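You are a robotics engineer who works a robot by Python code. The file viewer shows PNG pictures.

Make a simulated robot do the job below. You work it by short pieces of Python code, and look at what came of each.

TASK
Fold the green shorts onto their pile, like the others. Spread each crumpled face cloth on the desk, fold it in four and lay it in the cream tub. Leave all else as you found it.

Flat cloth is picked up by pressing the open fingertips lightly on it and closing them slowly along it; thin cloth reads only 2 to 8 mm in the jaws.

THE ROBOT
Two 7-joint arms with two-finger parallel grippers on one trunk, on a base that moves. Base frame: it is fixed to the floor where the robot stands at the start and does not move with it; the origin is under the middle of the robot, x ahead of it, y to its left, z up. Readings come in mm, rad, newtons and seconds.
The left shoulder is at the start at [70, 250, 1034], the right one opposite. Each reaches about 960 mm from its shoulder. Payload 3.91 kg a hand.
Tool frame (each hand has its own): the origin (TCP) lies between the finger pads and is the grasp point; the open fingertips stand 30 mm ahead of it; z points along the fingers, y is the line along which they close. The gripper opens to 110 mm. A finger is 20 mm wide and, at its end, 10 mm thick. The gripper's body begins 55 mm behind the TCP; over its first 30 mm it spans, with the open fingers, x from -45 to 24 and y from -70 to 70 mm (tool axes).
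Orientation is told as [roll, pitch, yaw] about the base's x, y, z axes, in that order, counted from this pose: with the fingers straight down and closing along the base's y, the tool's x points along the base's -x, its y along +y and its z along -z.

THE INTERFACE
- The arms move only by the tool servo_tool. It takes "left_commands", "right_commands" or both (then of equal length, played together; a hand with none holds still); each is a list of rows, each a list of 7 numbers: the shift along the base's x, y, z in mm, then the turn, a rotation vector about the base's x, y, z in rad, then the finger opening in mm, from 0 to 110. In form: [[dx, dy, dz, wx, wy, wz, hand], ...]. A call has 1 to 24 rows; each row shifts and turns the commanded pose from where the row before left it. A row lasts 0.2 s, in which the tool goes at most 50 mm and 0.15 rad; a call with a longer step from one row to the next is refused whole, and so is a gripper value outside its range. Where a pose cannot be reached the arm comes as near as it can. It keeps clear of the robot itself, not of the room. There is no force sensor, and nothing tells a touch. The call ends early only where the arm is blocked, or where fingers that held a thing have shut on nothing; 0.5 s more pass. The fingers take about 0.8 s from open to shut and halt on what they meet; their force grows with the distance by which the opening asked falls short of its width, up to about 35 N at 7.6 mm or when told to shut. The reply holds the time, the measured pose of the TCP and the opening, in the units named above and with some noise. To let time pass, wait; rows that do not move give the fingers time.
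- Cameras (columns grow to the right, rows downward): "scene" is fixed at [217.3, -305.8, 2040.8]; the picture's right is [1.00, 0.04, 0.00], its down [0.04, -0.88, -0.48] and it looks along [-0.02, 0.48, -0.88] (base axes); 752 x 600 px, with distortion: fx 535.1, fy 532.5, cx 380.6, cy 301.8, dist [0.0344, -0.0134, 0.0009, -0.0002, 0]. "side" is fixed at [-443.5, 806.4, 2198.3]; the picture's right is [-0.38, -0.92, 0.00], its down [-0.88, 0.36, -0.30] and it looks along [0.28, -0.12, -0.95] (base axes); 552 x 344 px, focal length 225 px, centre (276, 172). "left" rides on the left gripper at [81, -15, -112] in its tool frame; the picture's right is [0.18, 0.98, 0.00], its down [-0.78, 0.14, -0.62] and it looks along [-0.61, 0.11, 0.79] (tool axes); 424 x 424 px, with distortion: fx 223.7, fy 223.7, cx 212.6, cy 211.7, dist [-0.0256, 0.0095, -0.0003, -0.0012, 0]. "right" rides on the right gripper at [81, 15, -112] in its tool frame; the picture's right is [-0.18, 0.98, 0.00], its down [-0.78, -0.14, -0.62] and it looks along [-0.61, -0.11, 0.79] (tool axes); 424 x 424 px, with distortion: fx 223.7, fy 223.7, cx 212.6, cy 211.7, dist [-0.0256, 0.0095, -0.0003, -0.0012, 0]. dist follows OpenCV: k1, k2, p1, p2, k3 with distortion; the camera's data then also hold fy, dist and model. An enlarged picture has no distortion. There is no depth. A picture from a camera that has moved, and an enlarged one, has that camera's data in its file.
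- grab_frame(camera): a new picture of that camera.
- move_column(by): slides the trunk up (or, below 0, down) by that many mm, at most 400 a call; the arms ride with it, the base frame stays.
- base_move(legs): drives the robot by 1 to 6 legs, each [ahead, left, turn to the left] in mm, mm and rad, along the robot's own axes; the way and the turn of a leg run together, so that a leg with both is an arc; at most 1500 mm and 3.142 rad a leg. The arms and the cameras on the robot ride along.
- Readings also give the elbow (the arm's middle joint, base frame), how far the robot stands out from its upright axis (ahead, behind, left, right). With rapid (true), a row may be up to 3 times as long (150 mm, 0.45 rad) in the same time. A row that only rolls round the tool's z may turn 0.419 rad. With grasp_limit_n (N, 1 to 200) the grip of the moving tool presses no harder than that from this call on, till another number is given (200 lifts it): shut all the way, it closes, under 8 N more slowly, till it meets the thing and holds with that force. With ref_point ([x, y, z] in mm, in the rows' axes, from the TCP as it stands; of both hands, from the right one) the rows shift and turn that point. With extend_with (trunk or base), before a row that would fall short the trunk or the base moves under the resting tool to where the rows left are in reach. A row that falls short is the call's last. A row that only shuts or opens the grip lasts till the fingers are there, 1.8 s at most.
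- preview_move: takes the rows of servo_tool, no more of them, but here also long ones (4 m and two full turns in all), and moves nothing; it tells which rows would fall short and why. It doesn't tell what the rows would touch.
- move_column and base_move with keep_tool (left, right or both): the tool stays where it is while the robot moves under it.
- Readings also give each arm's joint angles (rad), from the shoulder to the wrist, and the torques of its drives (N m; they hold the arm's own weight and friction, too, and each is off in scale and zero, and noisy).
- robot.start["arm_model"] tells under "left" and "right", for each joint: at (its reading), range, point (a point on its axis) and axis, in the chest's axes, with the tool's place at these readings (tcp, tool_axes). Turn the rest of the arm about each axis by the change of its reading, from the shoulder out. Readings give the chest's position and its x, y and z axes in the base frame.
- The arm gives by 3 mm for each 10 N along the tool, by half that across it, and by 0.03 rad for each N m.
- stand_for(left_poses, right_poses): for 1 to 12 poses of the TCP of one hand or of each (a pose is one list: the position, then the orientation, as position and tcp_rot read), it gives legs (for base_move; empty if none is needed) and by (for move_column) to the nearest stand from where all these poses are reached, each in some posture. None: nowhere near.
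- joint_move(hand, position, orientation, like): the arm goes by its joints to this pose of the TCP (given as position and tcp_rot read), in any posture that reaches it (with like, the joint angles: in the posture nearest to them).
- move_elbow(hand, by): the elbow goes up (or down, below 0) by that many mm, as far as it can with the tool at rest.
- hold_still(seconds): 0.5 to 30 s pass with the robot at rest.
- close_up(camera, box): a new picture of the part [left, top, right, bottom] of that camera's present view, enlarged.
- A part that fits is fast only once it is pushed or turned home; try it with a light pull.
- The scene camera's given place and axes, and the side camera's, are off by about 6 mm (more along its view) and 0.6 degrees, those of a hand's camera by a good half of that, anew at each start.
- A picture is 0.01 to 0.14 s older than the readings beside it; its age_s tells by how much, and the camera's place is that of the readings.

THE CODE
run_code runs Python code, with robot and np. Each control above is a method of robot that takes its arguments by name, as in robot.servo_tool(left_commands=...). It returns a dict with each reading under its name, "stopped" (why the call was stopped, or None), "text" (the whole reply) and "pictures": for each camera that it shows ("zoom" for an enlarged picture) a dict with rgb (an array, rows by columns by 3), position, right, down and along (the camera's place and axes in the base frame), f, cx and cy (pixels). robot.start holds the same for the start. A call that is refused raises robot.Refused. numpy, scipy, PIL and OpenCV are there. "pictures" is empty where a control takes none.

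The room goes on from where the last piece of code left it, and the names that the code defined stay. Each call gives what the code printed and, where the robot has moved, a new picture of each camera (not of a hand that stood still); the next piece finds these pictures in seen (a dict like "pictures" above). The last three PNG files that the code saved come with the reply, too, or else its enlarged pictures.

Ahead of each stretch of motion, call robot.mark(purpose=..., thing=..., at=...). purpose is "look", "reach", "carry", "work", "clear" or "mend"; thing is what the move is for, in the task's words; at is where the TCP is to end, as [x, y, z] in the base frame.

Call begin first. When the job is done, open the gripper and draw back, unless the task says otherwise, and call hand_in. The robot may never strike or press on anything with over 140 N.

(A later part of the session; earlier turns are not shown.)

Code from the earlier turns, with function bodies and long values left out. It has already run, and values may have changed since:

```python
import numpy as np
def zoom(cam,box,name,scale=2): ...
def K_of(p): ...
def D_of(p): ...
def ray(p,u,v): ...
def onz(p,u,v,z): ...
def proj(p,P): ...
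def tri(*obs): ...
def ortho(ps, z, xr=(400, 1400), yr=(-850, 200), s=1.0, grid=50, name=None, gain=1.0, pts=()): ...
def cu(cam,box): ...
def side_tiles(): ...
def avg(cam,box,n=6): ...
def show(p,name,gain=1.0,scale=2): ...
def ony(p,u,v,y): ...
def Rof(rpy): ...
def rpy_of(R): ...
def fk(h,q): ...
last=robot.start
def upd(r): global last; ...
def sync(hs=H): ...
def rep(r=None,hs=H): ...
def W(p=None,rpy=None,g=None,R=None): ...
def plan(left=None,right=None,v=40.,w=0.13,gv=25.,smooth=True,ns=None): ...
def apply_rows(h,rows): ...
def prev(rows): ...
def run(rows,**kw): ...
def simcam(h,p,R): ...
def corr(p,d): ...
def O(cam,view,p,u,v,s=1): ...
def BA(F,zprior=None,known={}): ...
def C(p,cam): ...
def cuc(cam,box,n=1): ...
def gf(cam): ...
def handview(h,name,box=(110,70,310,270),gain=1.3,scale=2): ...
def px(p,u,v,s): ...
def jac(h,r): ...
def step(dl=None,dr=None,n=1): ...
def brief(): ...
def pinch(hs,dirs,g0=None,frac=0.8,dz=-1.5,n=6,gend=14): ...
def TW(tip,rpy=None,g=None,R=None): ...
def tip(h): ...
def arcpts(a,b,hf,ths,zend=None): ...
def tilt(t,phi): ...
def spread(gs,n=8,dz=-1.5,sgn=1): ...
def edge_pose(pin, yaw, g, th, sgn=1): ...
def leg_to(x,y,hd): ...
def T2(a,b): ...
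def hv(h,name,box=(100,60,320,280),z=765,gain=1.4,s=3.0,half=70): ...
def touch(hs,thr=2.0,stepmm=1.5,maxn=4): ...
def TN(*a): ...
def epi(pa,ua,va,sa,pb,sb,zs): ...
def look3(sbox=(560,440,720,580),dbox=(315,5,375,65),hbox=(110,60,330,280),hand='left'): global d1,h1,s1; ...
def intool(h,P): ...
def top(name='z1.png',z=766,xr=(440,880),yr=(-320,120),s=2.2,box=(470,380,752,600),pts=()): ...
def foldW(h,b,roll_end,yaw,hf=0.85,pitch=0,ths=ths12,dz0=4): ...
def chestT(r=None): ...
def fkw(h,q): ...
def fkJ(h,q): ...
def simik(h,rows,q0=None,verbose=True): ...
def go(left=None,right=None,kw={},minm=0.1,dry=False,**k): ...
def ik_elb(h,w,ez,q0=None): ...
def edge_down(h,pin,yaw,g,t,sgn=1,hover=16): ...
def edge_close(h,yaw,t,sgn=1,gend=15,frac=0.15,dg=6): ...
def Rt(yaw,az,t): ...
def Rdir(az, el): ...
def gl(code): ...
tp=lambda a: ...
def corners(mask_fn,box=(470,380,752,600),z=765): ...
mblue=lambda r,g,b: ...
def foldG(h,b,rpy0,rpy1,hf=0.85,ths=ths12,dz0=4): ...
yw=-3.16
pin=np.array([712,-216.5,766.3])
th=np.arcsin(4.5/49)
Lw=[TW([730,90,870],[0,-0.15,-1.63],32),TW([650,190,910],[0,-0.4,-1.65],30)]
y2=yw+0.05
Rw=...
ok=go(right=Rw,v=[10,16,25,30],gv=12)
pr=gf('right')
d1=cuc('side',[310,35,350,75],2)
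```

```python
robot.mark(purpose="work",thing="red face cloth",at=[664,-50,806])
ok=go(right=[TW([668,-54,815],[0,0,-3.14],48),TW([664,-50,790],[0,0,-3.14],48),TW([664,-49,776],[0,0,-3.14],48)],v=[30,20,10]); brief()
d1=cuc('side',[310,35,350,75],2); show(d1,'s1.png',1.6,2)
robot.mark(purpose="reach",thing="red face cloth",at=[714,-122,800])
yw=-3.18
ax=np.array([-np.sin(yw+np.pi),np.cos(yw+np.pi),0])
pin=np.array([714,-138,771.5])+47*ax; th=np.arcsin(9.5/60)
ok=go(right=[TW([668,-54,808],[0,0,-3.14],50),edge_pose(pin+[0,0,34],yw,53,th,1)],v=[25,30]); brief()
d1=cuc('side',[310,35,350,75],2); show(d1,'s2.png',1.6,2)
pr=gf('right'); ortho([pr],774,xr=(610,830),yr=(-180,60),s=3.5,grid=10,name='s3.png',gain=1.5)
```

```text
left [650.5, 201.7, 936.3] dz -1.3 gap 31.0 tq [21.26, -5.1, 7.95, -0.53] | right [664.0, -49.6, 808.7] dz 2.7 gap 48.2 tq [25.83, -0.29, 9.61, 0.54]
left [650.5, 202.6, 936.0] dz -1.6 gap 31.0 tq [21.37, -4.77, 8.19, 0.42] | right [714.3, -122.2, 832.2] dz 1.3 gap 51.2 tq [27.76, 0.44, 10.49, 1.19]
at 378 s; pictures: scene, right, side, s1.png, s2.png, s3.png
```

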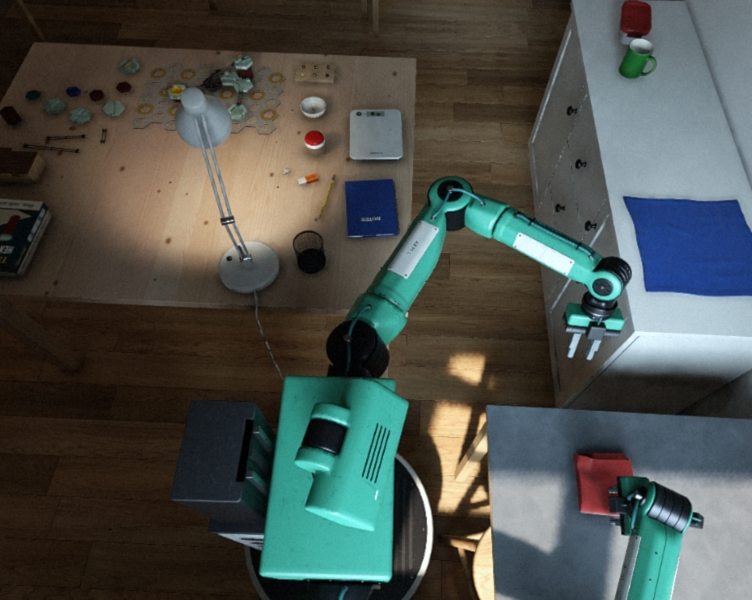

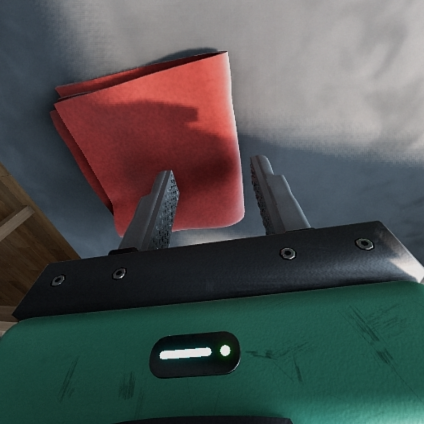

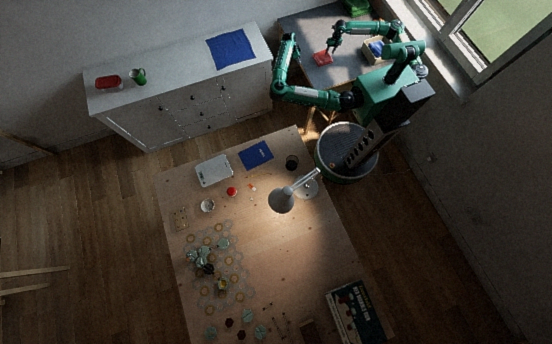

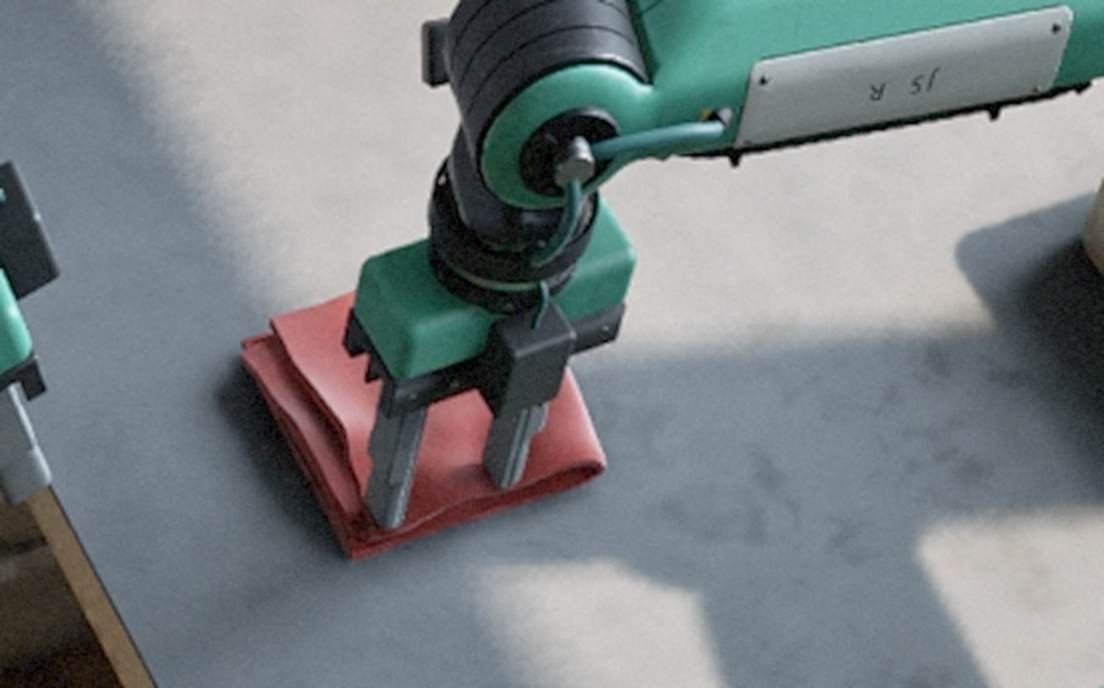

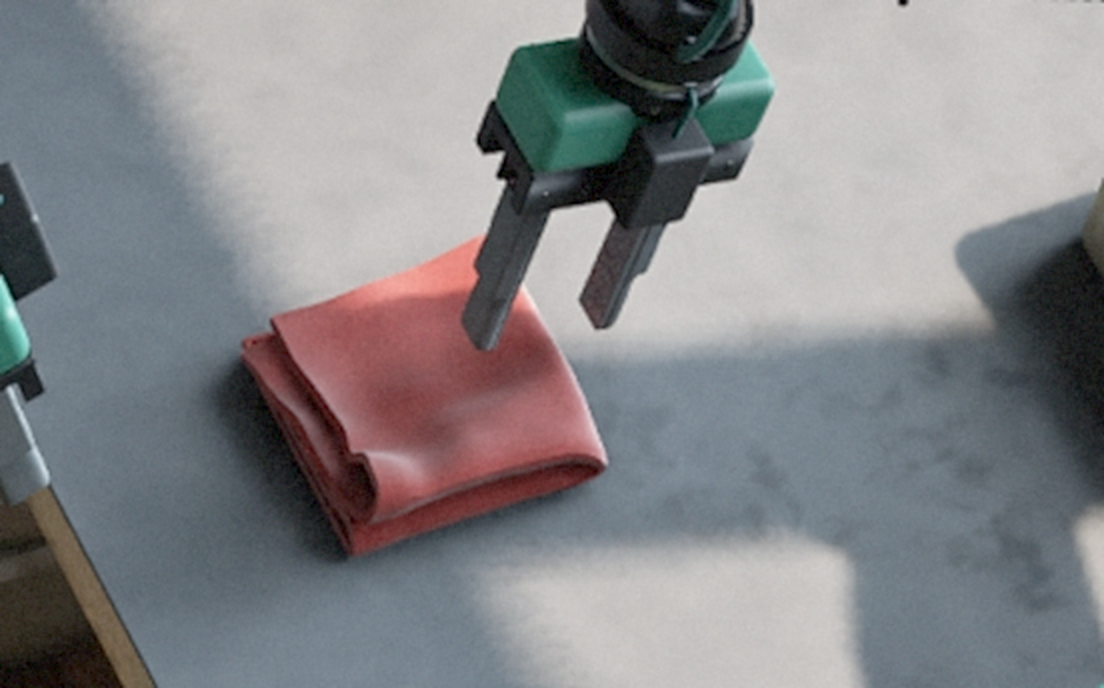

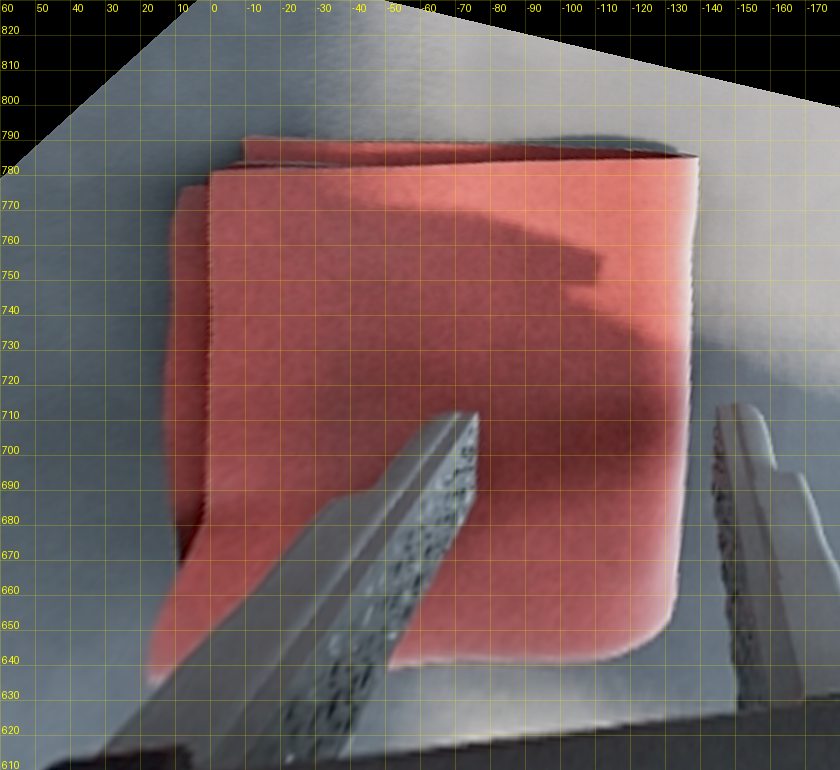

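```python
pin=np.array([714,-136.5,771.5])+47*ax
ok=go(right=[edge_pose(pin+[0,0,12],yw,53,th,1),edge_pose(pin,yw,53,th,1)],v=[25,10]); brief()
if ok:
    touch(['right'],thr=2.2)
    edge_close('right',yw,9.5,sgn=1,gend=20,frac=0.1); brief()
    pr=gf('right'); show(pr,'s2.png',1.5,2)
    d1=cuc('side',[310,35,350,75],2); show(d1,'s1.png',1.6,2)
    print(tip('right'))
```

```text
left [650.3, 201.6, 936.4] dz -1.2 gap 31.0 tq [21.35, -5.0, 8.43, -0.38] | right [715.0, -121.0, 800.4] dz 3.5 gap 51.2 tq [24.13, 0.08, 8.71, 1.24]
left [650.3, 201.6, 936.4] dz -1.2 gap 31.0 tq [21.35, -5.0, 8.43, -0.38] | right [715.0, -121.0, 800.4] dz 3.5 gap 51.2 tq [24.13, 0.08, 8.71, 1.24]
left [650.2, 201.7, 936.4] dz -1.2 gap 31.0 tq [21.68, -4.42, 8.31, -0.63] | right [715.3, -112.8, 800.7] dz 4.6 gap 12.0 tq [23.04, 0.83, 7.12, 1.48]
[ 715.32016105 -102.14428493  767.98148148]
at 381 s; pictures: scene, right, side, s2.png, s1.png
```

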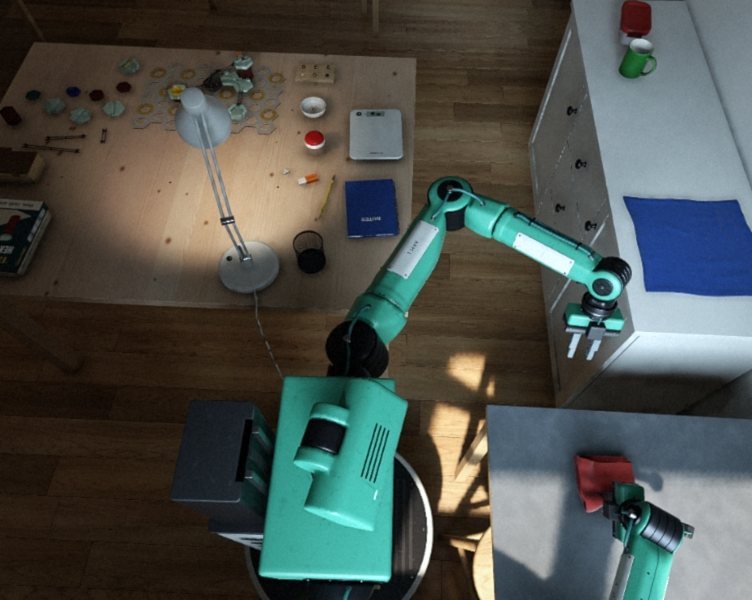

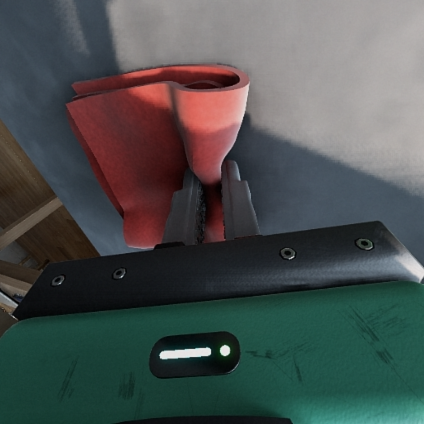

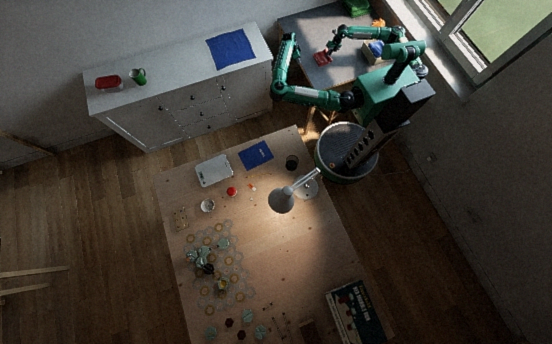

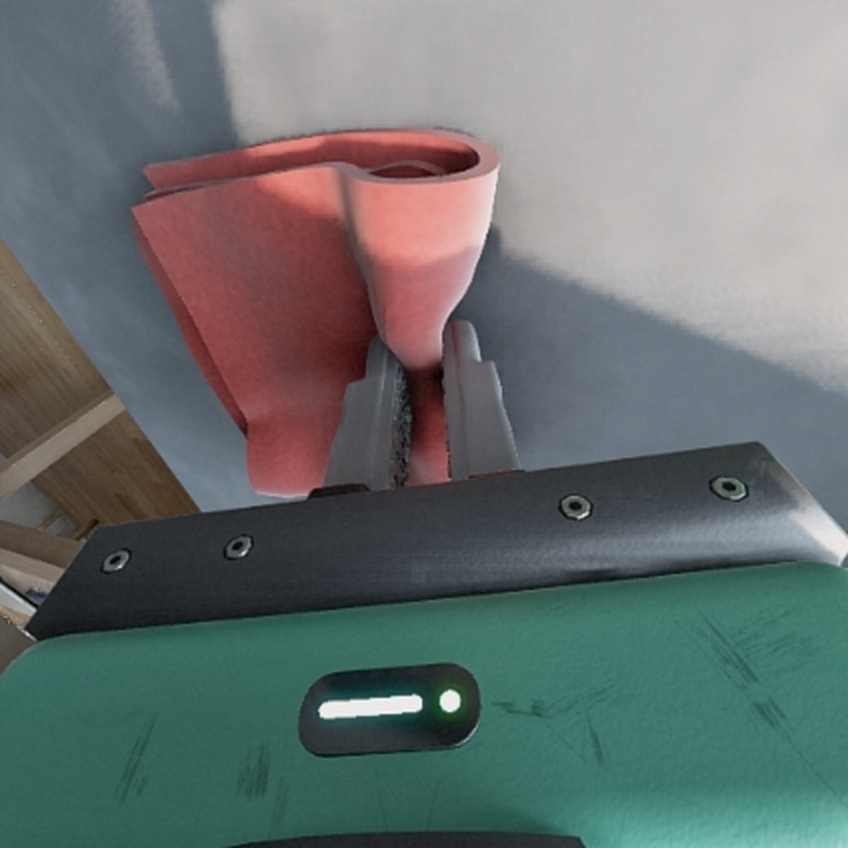

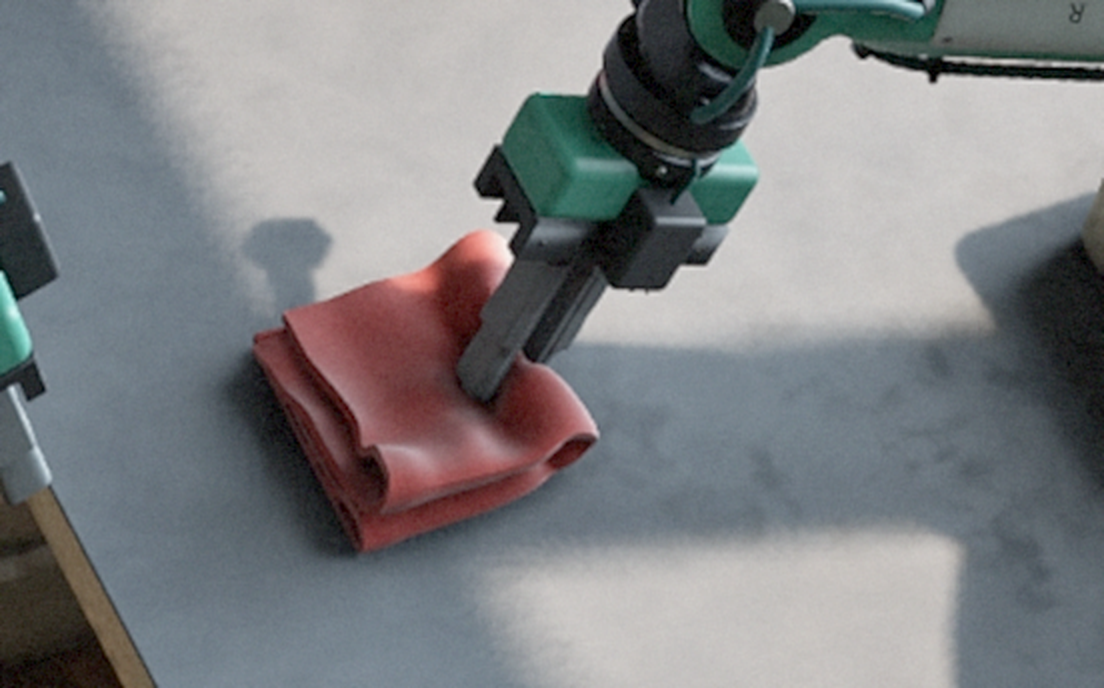

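```python
robot.mark(purpose="carry",thing="red face cloth",at=[587,-559,846])
Ws=[TW([713,-106,812],[-0.36,0,yw]),TW([675,-175,885],[-0.33,0,-3.16]),TW([600,-330,922],[-0.3,0,-3.14])]
ok=go(right=Ws,v=[18,32,35]); brief()
pr=gf('right'); show(pr,'s2.png',1.5,2)
d1=cuc('side',[345,20,400,70],1); show(d1,'s1.png',1.8,2)
```

```text
left [650.7, 200.9, 936.3] dz -1.3 gap 31.0 tq [21.55, -4.09, 7.83, -0.55] | right [599.2, -338.8, 951.9] dz 1.2 gap 11.0 tq [20.25, -0.79, 10.59, -0.63]
at 387 s; pictures: scene, right, side, s2.png, s1.png
```

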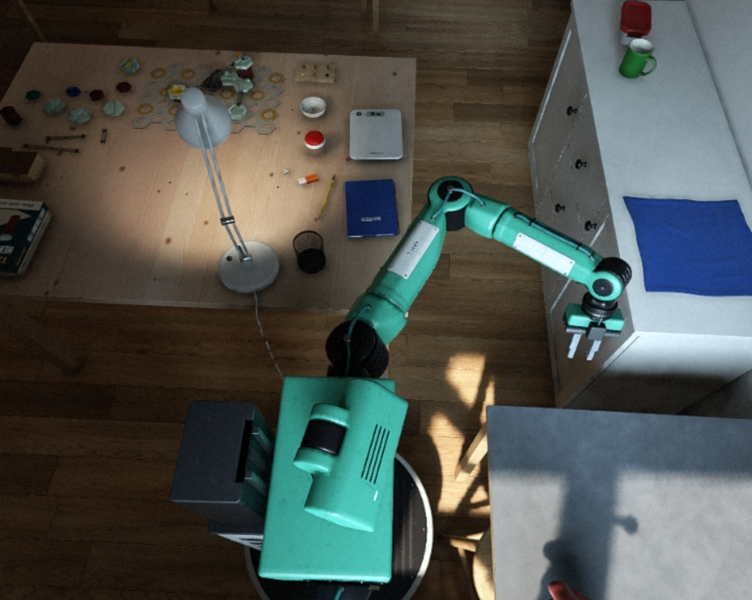

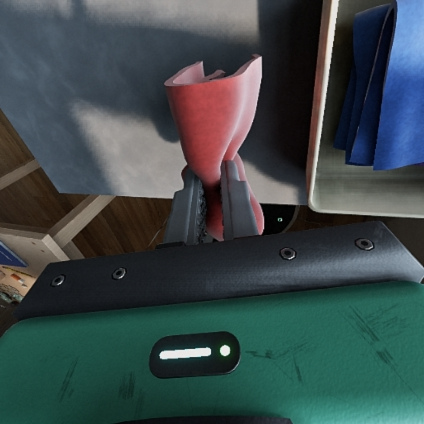

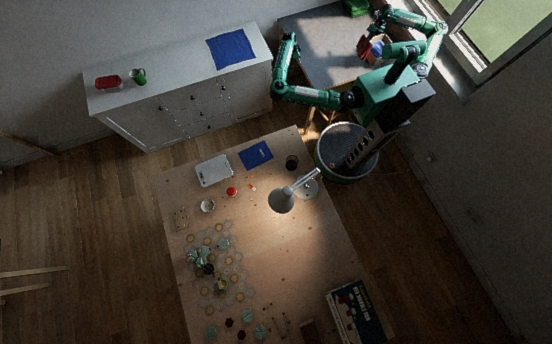

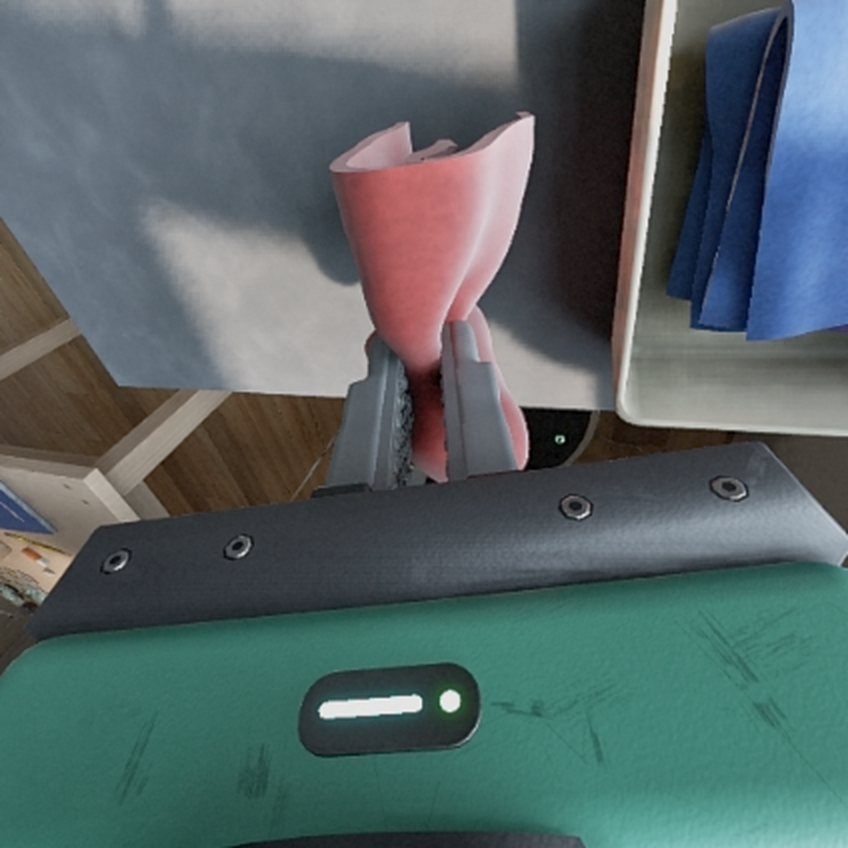

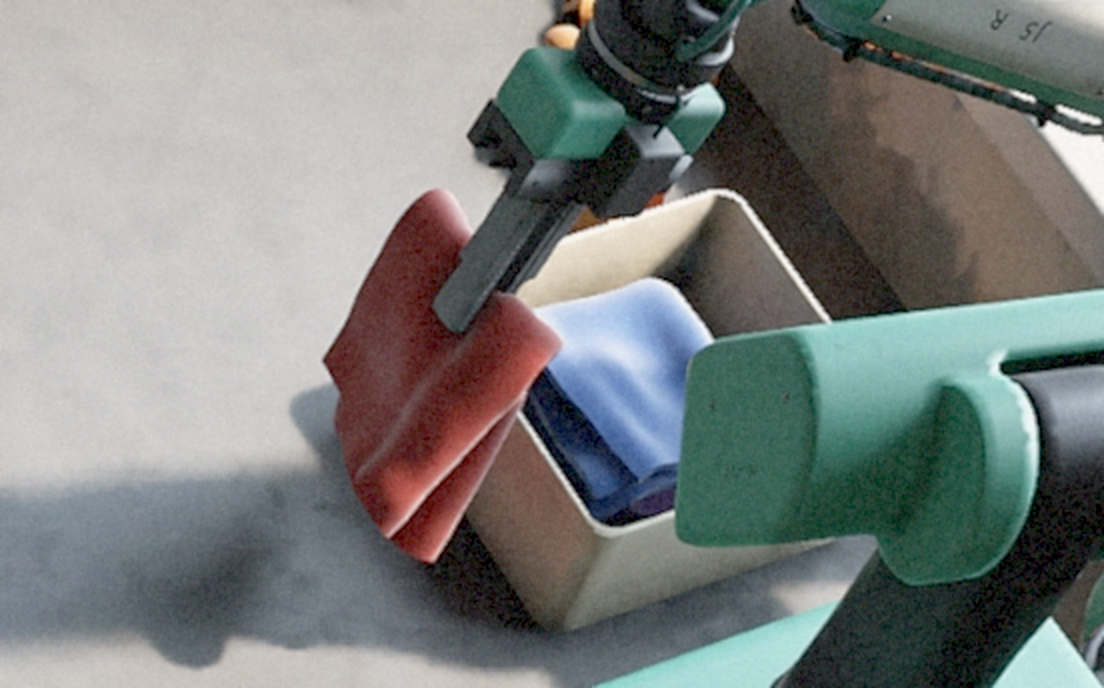

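```python
Ws=[TW([589,-425,912],[-0.3,0,-3.14]),TW([587,-490,898],[-0.3,0,-3.14]),TW([587,-521,872],[-0.26,0,-3.14]),TW([587,-543,842],[-0.2,0,-3.14]),TW([587,-553,816],[-0.15,0,-3.14])]
ok=go(right=Ws,v=[28,22,18,16,12]); rep()
pr=gf('right'); show(pr,'s2.png',1.7,2)
ortho([pr],812,xr=(490,730),yr=(-620,-380),s=3.3,grid=20,name='s3.png',gain=1.6)
d1=cuc('side',[365,20,405,65],2); show(d1,'s1.png',1.8,2)
```

```text
left [650.6, 200.6, 936.4] [0.004, -0.398, -1.653] gap 31.0 cmd [650.9 201.6 937.6] elb [339.1, 471.1, 1090.0] 
    q [1.841, 1.103, -1.735, 1.73, 2.044, -1.422, -1.054] tq [21.71, -4.03, 8.48, -0.79, -0.01, 0.21, 0.01]
right [586.4, -558.3, 847.3] [-0.154, 0.0, 3.142] gap 10.4 cmd [ 587.  -557.5  845.7] elb [259.0, -765.0, 1028.0] 
    q [1.426, 1.361, -1.414, 1.913, -1.466, 1.513, 0.555] tq [13.53, 2.59, 9.43, 0.98, -0.3, 0.15, -0.01]
base [78.6, -130.1, 0.008] chest [85.2, -129.8, 1039.6] t 391.3
at 391 s; pictures: scene, right, side, s2.png, s3.png, s1.png
```

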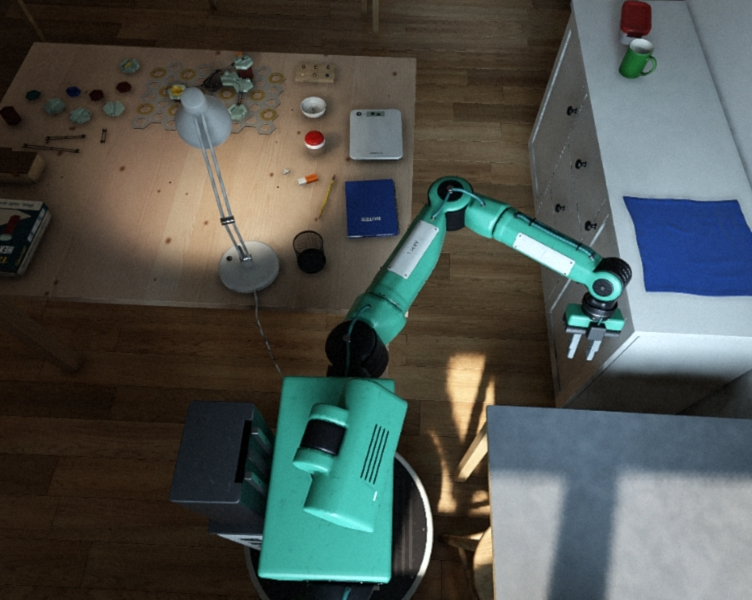

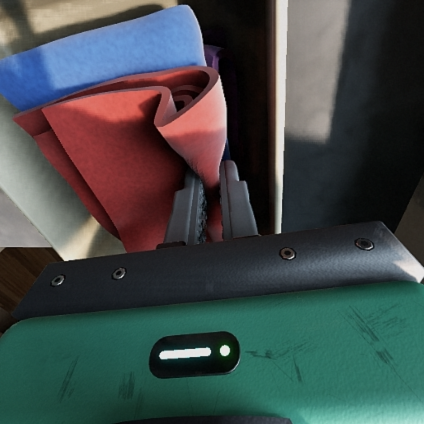

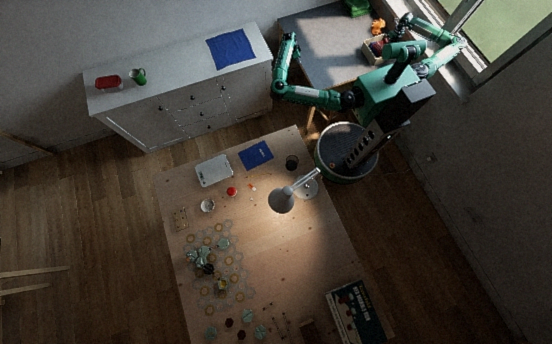

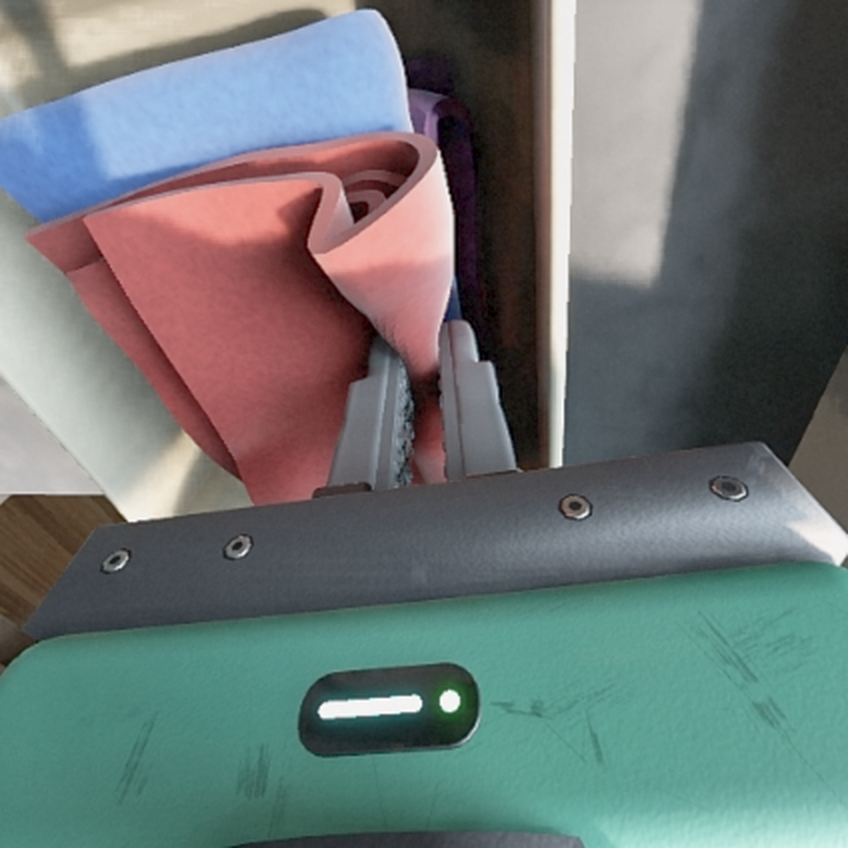

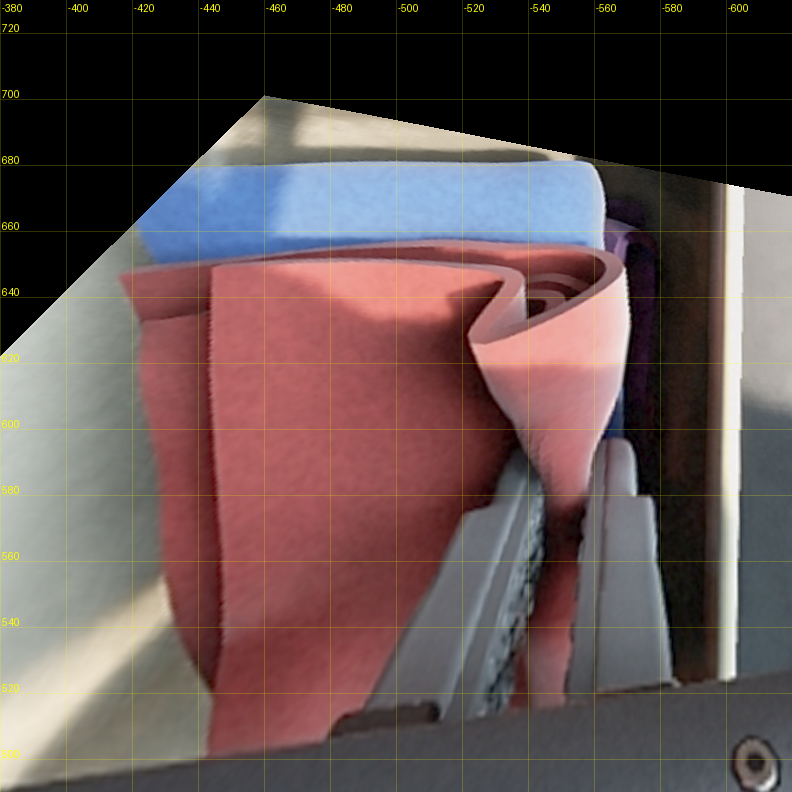

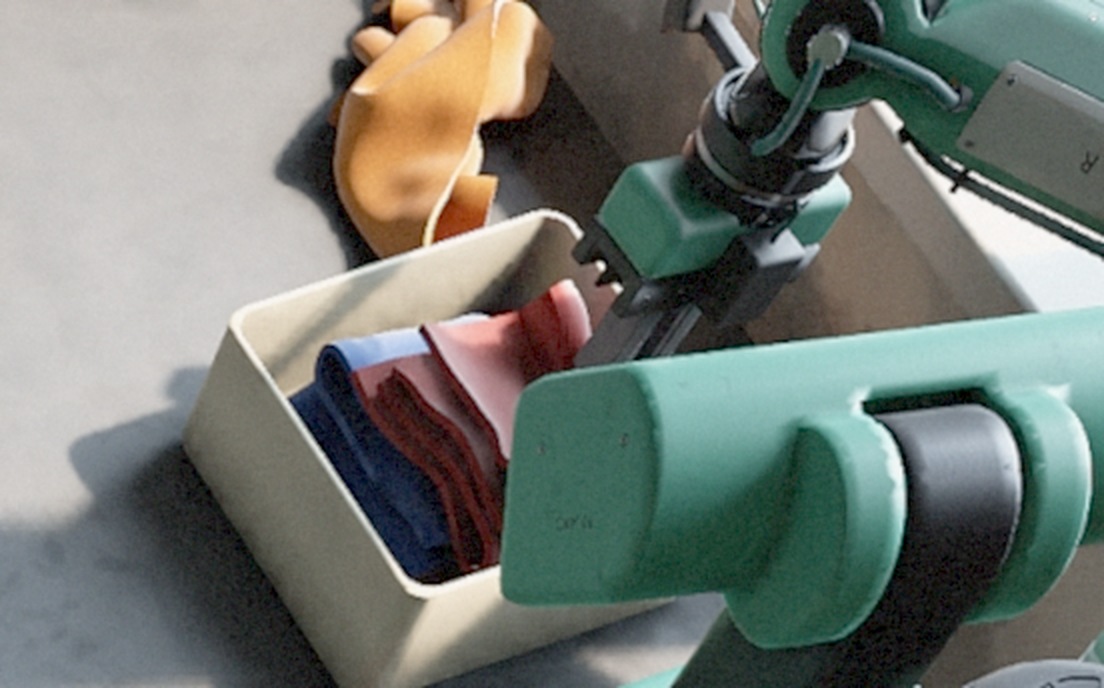

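```python
robot.mark(purpose="clear",thing="red face cloth",at=[620,-510,930])
ok=go(right=[TW([587,-551,812],[-0.1,0,-3.14],24),TW([587,-549,814],[-0.04,0,-3.14],40),TW([588,-547,850],[0,0,-3.14],40),TW([620,-510,900],[0,0,-3.14],36)],v=[12,12,20,30],gv=8); brief()
pr=gf('right'); show(pr,'s2.png',1.7,2)
ortho([pr],818,xr=(490,730),yr=(-620,-380),s=3.3,grid=20,name='s3.png',gain=1.6)
d1=cuc('side',[365,20,405,65],2); show(d1,'s1.png',1.8,2)
```

```text
left [650.9, 200.6, 936.5] dz -1.1 gap 31.0 tq [21.61, -4.56, 8.72, -0.16] | right [619.2, -510.1, 931.9] dz 1.9 gap 37.2 tq [17.78, -0.18, 10.6, 0.24]
at 394 s; pictures: scene, right, side, s2.png, s3.png, s1.png
```

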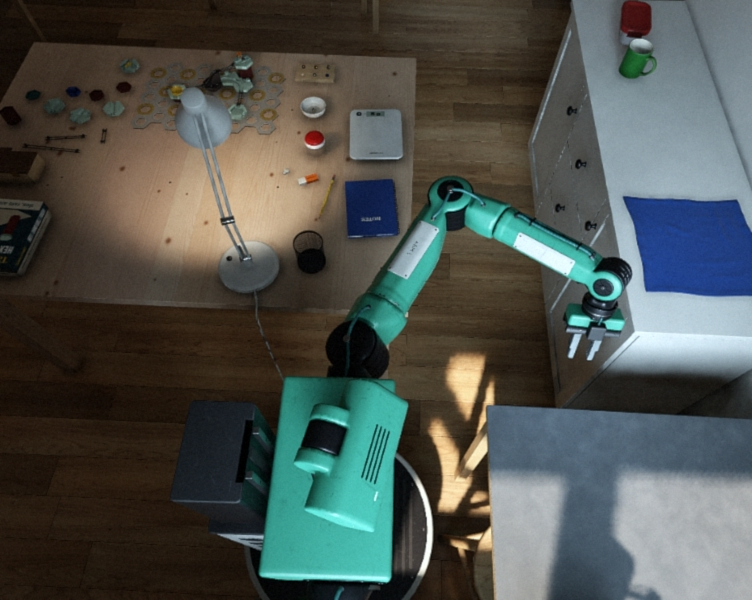

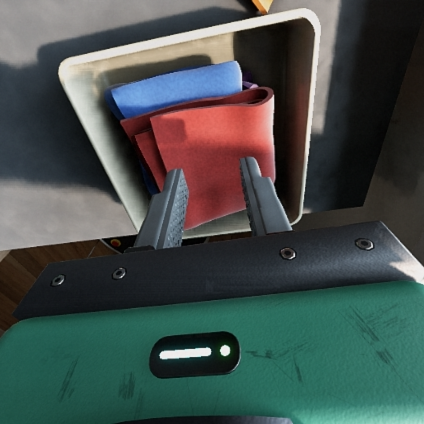

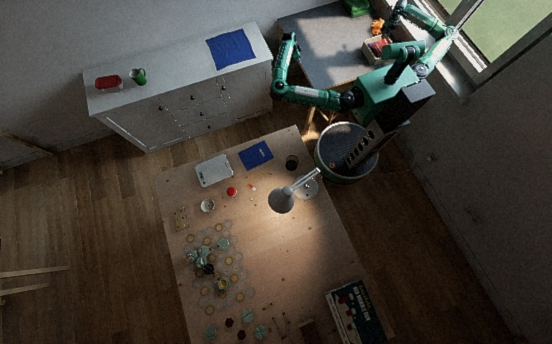

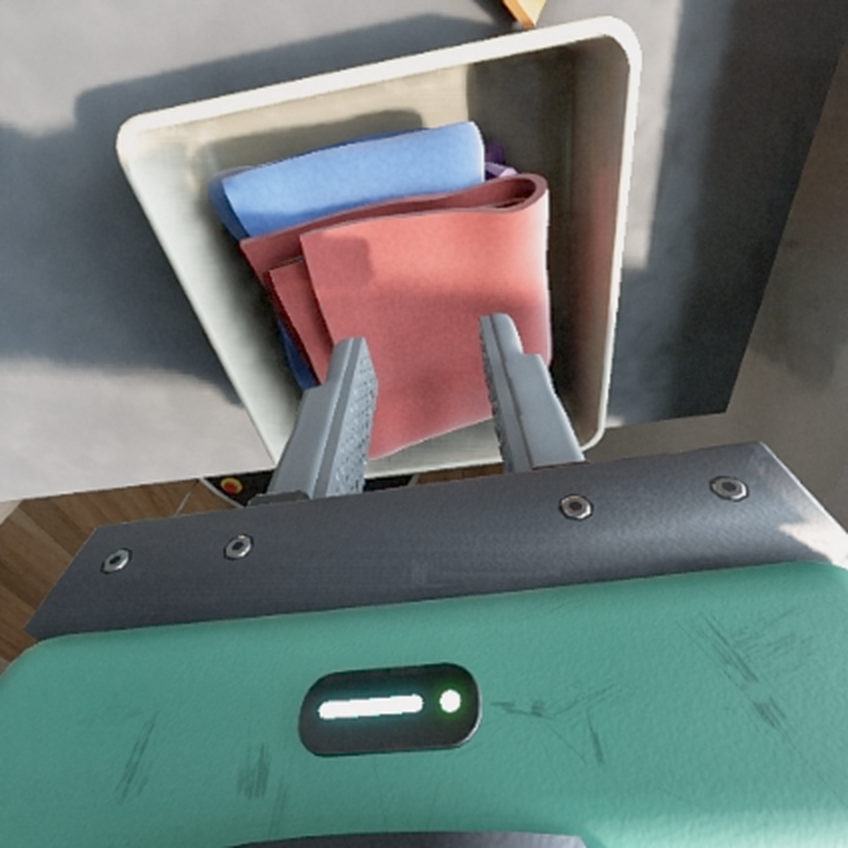

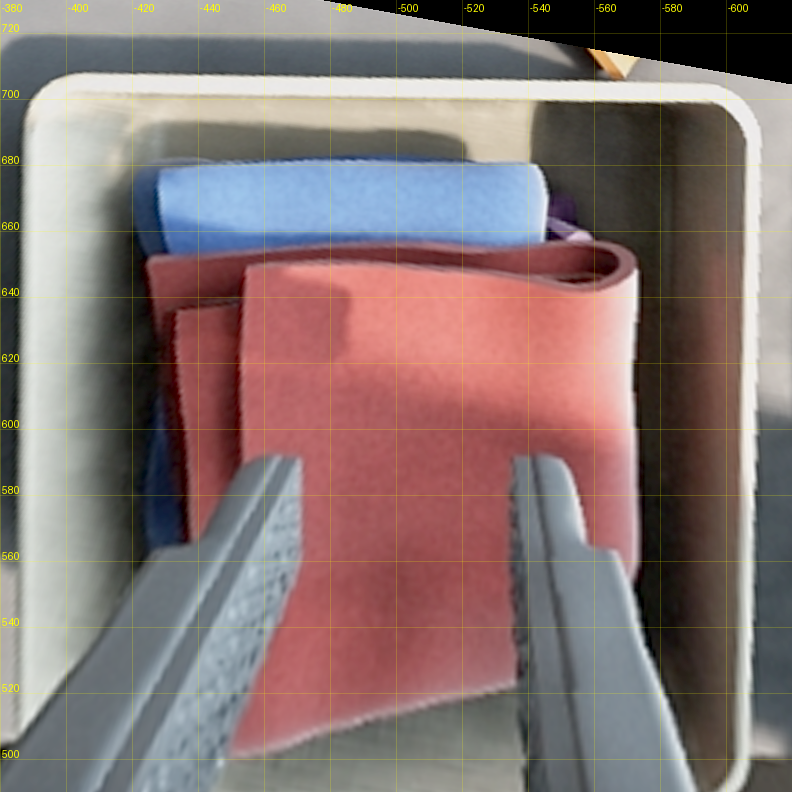

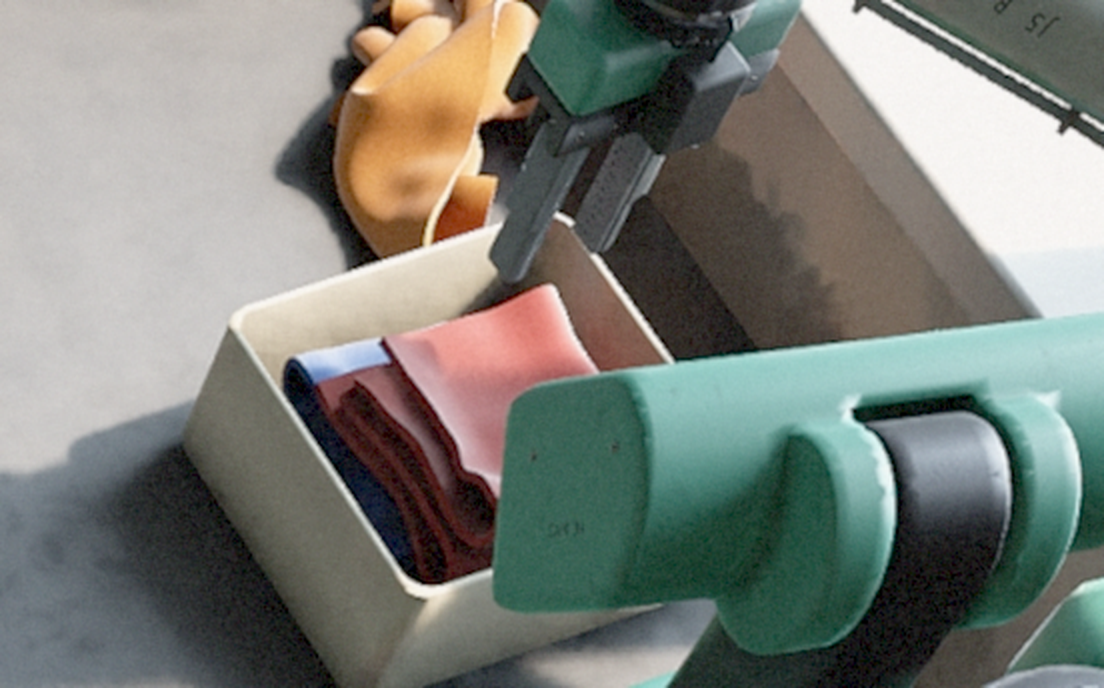

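```python
print('top',TN((d1,383,338,2),(pr,300,236,2)))
print('bottom',TN((d1,317,385,2),(pr,242,240,2)))
print('2nd',TN((d1,357,378,2),(pr,270,272,2)))
print('fold far',TN((d1,552,285,2),(pr,540,200,2)))
print('blue',TN((d1,290,358,2),(pr,224,178,2)))
pl=cuc('left',[150,170,290,260],3); show(pl,'s1.png',1.8,2)
d2=cuc('side',[372,35,396,62],4); show(d2,'s2.png',2.2,2)
```

```text
top (array([ 653.8, -460.6,  837.3]), [0.7, 0.7])
bottom (array([ 653. , -428.2,  821.4]), [0.1, 0.1])
2nd (array([ 639.7, -439.5,  832.7]), [0.6, 0.6])
fold far (array([ 651.5, -562.6,  836.5]), [4.0, 4.0])
blue (array([ 678.7, -429.2,  815.6]), [0.3, 0.3])
at 394 s; pictures: s1.png, s2.png
```

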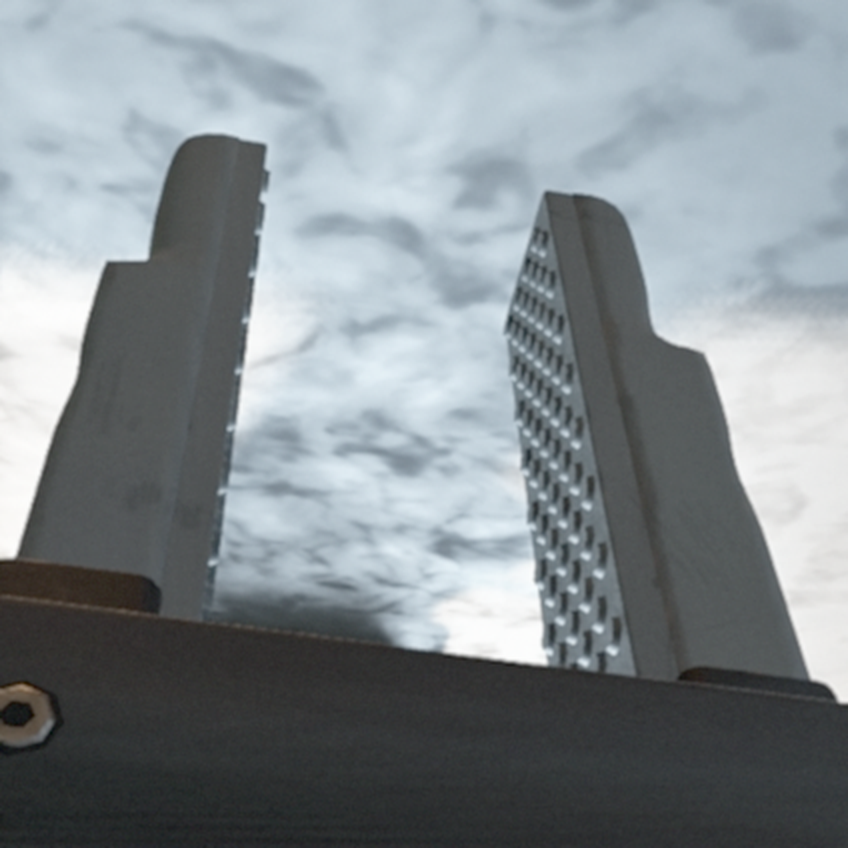

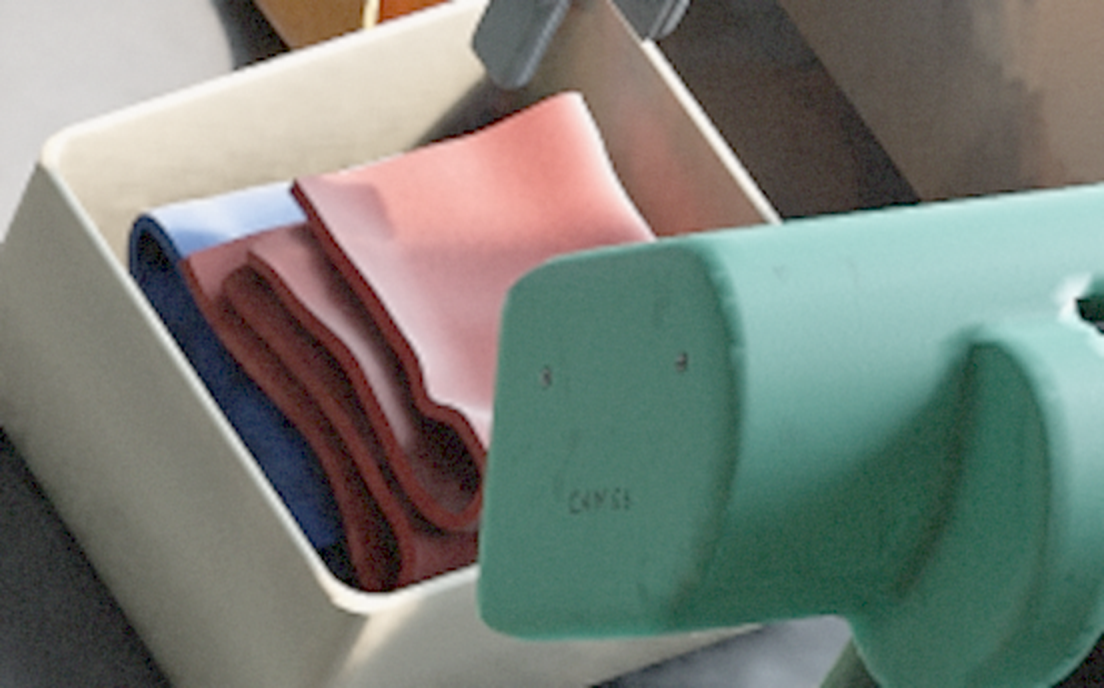

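```python
d2=cuc('side',[366,16,392,38],5); show(d2,'s1.png',1.7,2)
for P_ in ([925,-652,765],[843,-702,786],[708,-570,765],[708,-570,790]):
    print(P_,(proj(d2,[P_])*2).round())
```

```text
[925, -652, 765] [[406. 120.]]
[843, -702, 786] [[756. 205.]]
[708, -570, 765] [[544. 780.]]
[708, -570, 790] [[586. 698.]]
at 394 s; pictures: s1.png
```

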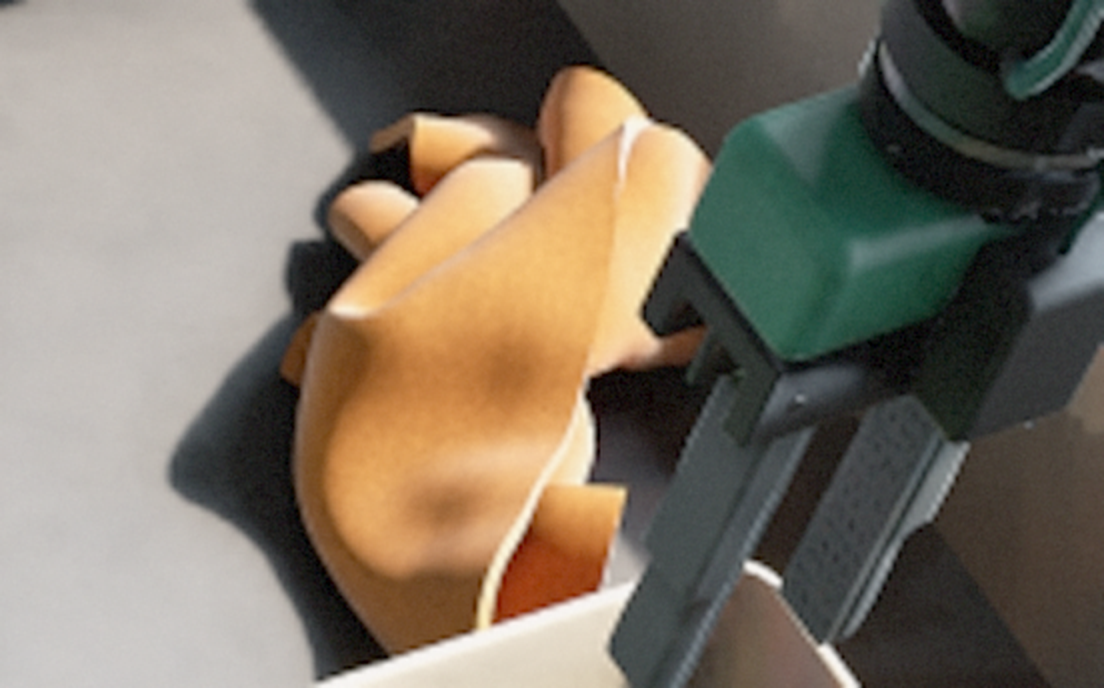

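```python
robot.mark(purpose="reach",thing="orange face cloth",at=[780,-590,915])
ok=go(right=[TW([710,-550,900],[0,0.15,-3.14],34),TW([790,-590,888],[0,0.3,-3.14],32)],v=35); rep()
pr=gf('right'); show(pr,'s2.png',1.4,2)
h1=cuc('right',[100,20,330,250],2); show(h1,'s3.png',1.3,2.4)
d2=cuc('side',[366,16,392,38],3); show(d2,'s1.png',1.7,2)
```

```text
left [650.7, 200.6, 936.4] [0.004, -0.398, -1.651] gap 31.0 cmd [650.9 201.6 937.6] elb [338.0, 470.8, 1092.1] 
    q [1.857, 1.103, -1.752, 1.731, 2.051, -1.417, -1.056] tq [22.02, -5.28, 8.0, 0.08, 0.09, 0.21, -0.11]
right [780.8, -589.5, 918.1] [-0.004, 0.299, 3.14] gap 31.2 cmd [ 781.1 -590.   916.7] elb [377.3, -712.0, 1039.8] 
    q [1.553, 1.037, -1.381, 1.428, -1.716, 1.463, 0.391] tq [21.79, 0.24, 10.61, 0.94, -0.42, -0.34, -0.06]
base [78.6, -130.1, 0.008] chest [85.7, -129.6, 1039.1] t 396.4
at 396 s; pictures: scene, right, side, s2.png, s3.png, s1.png
```

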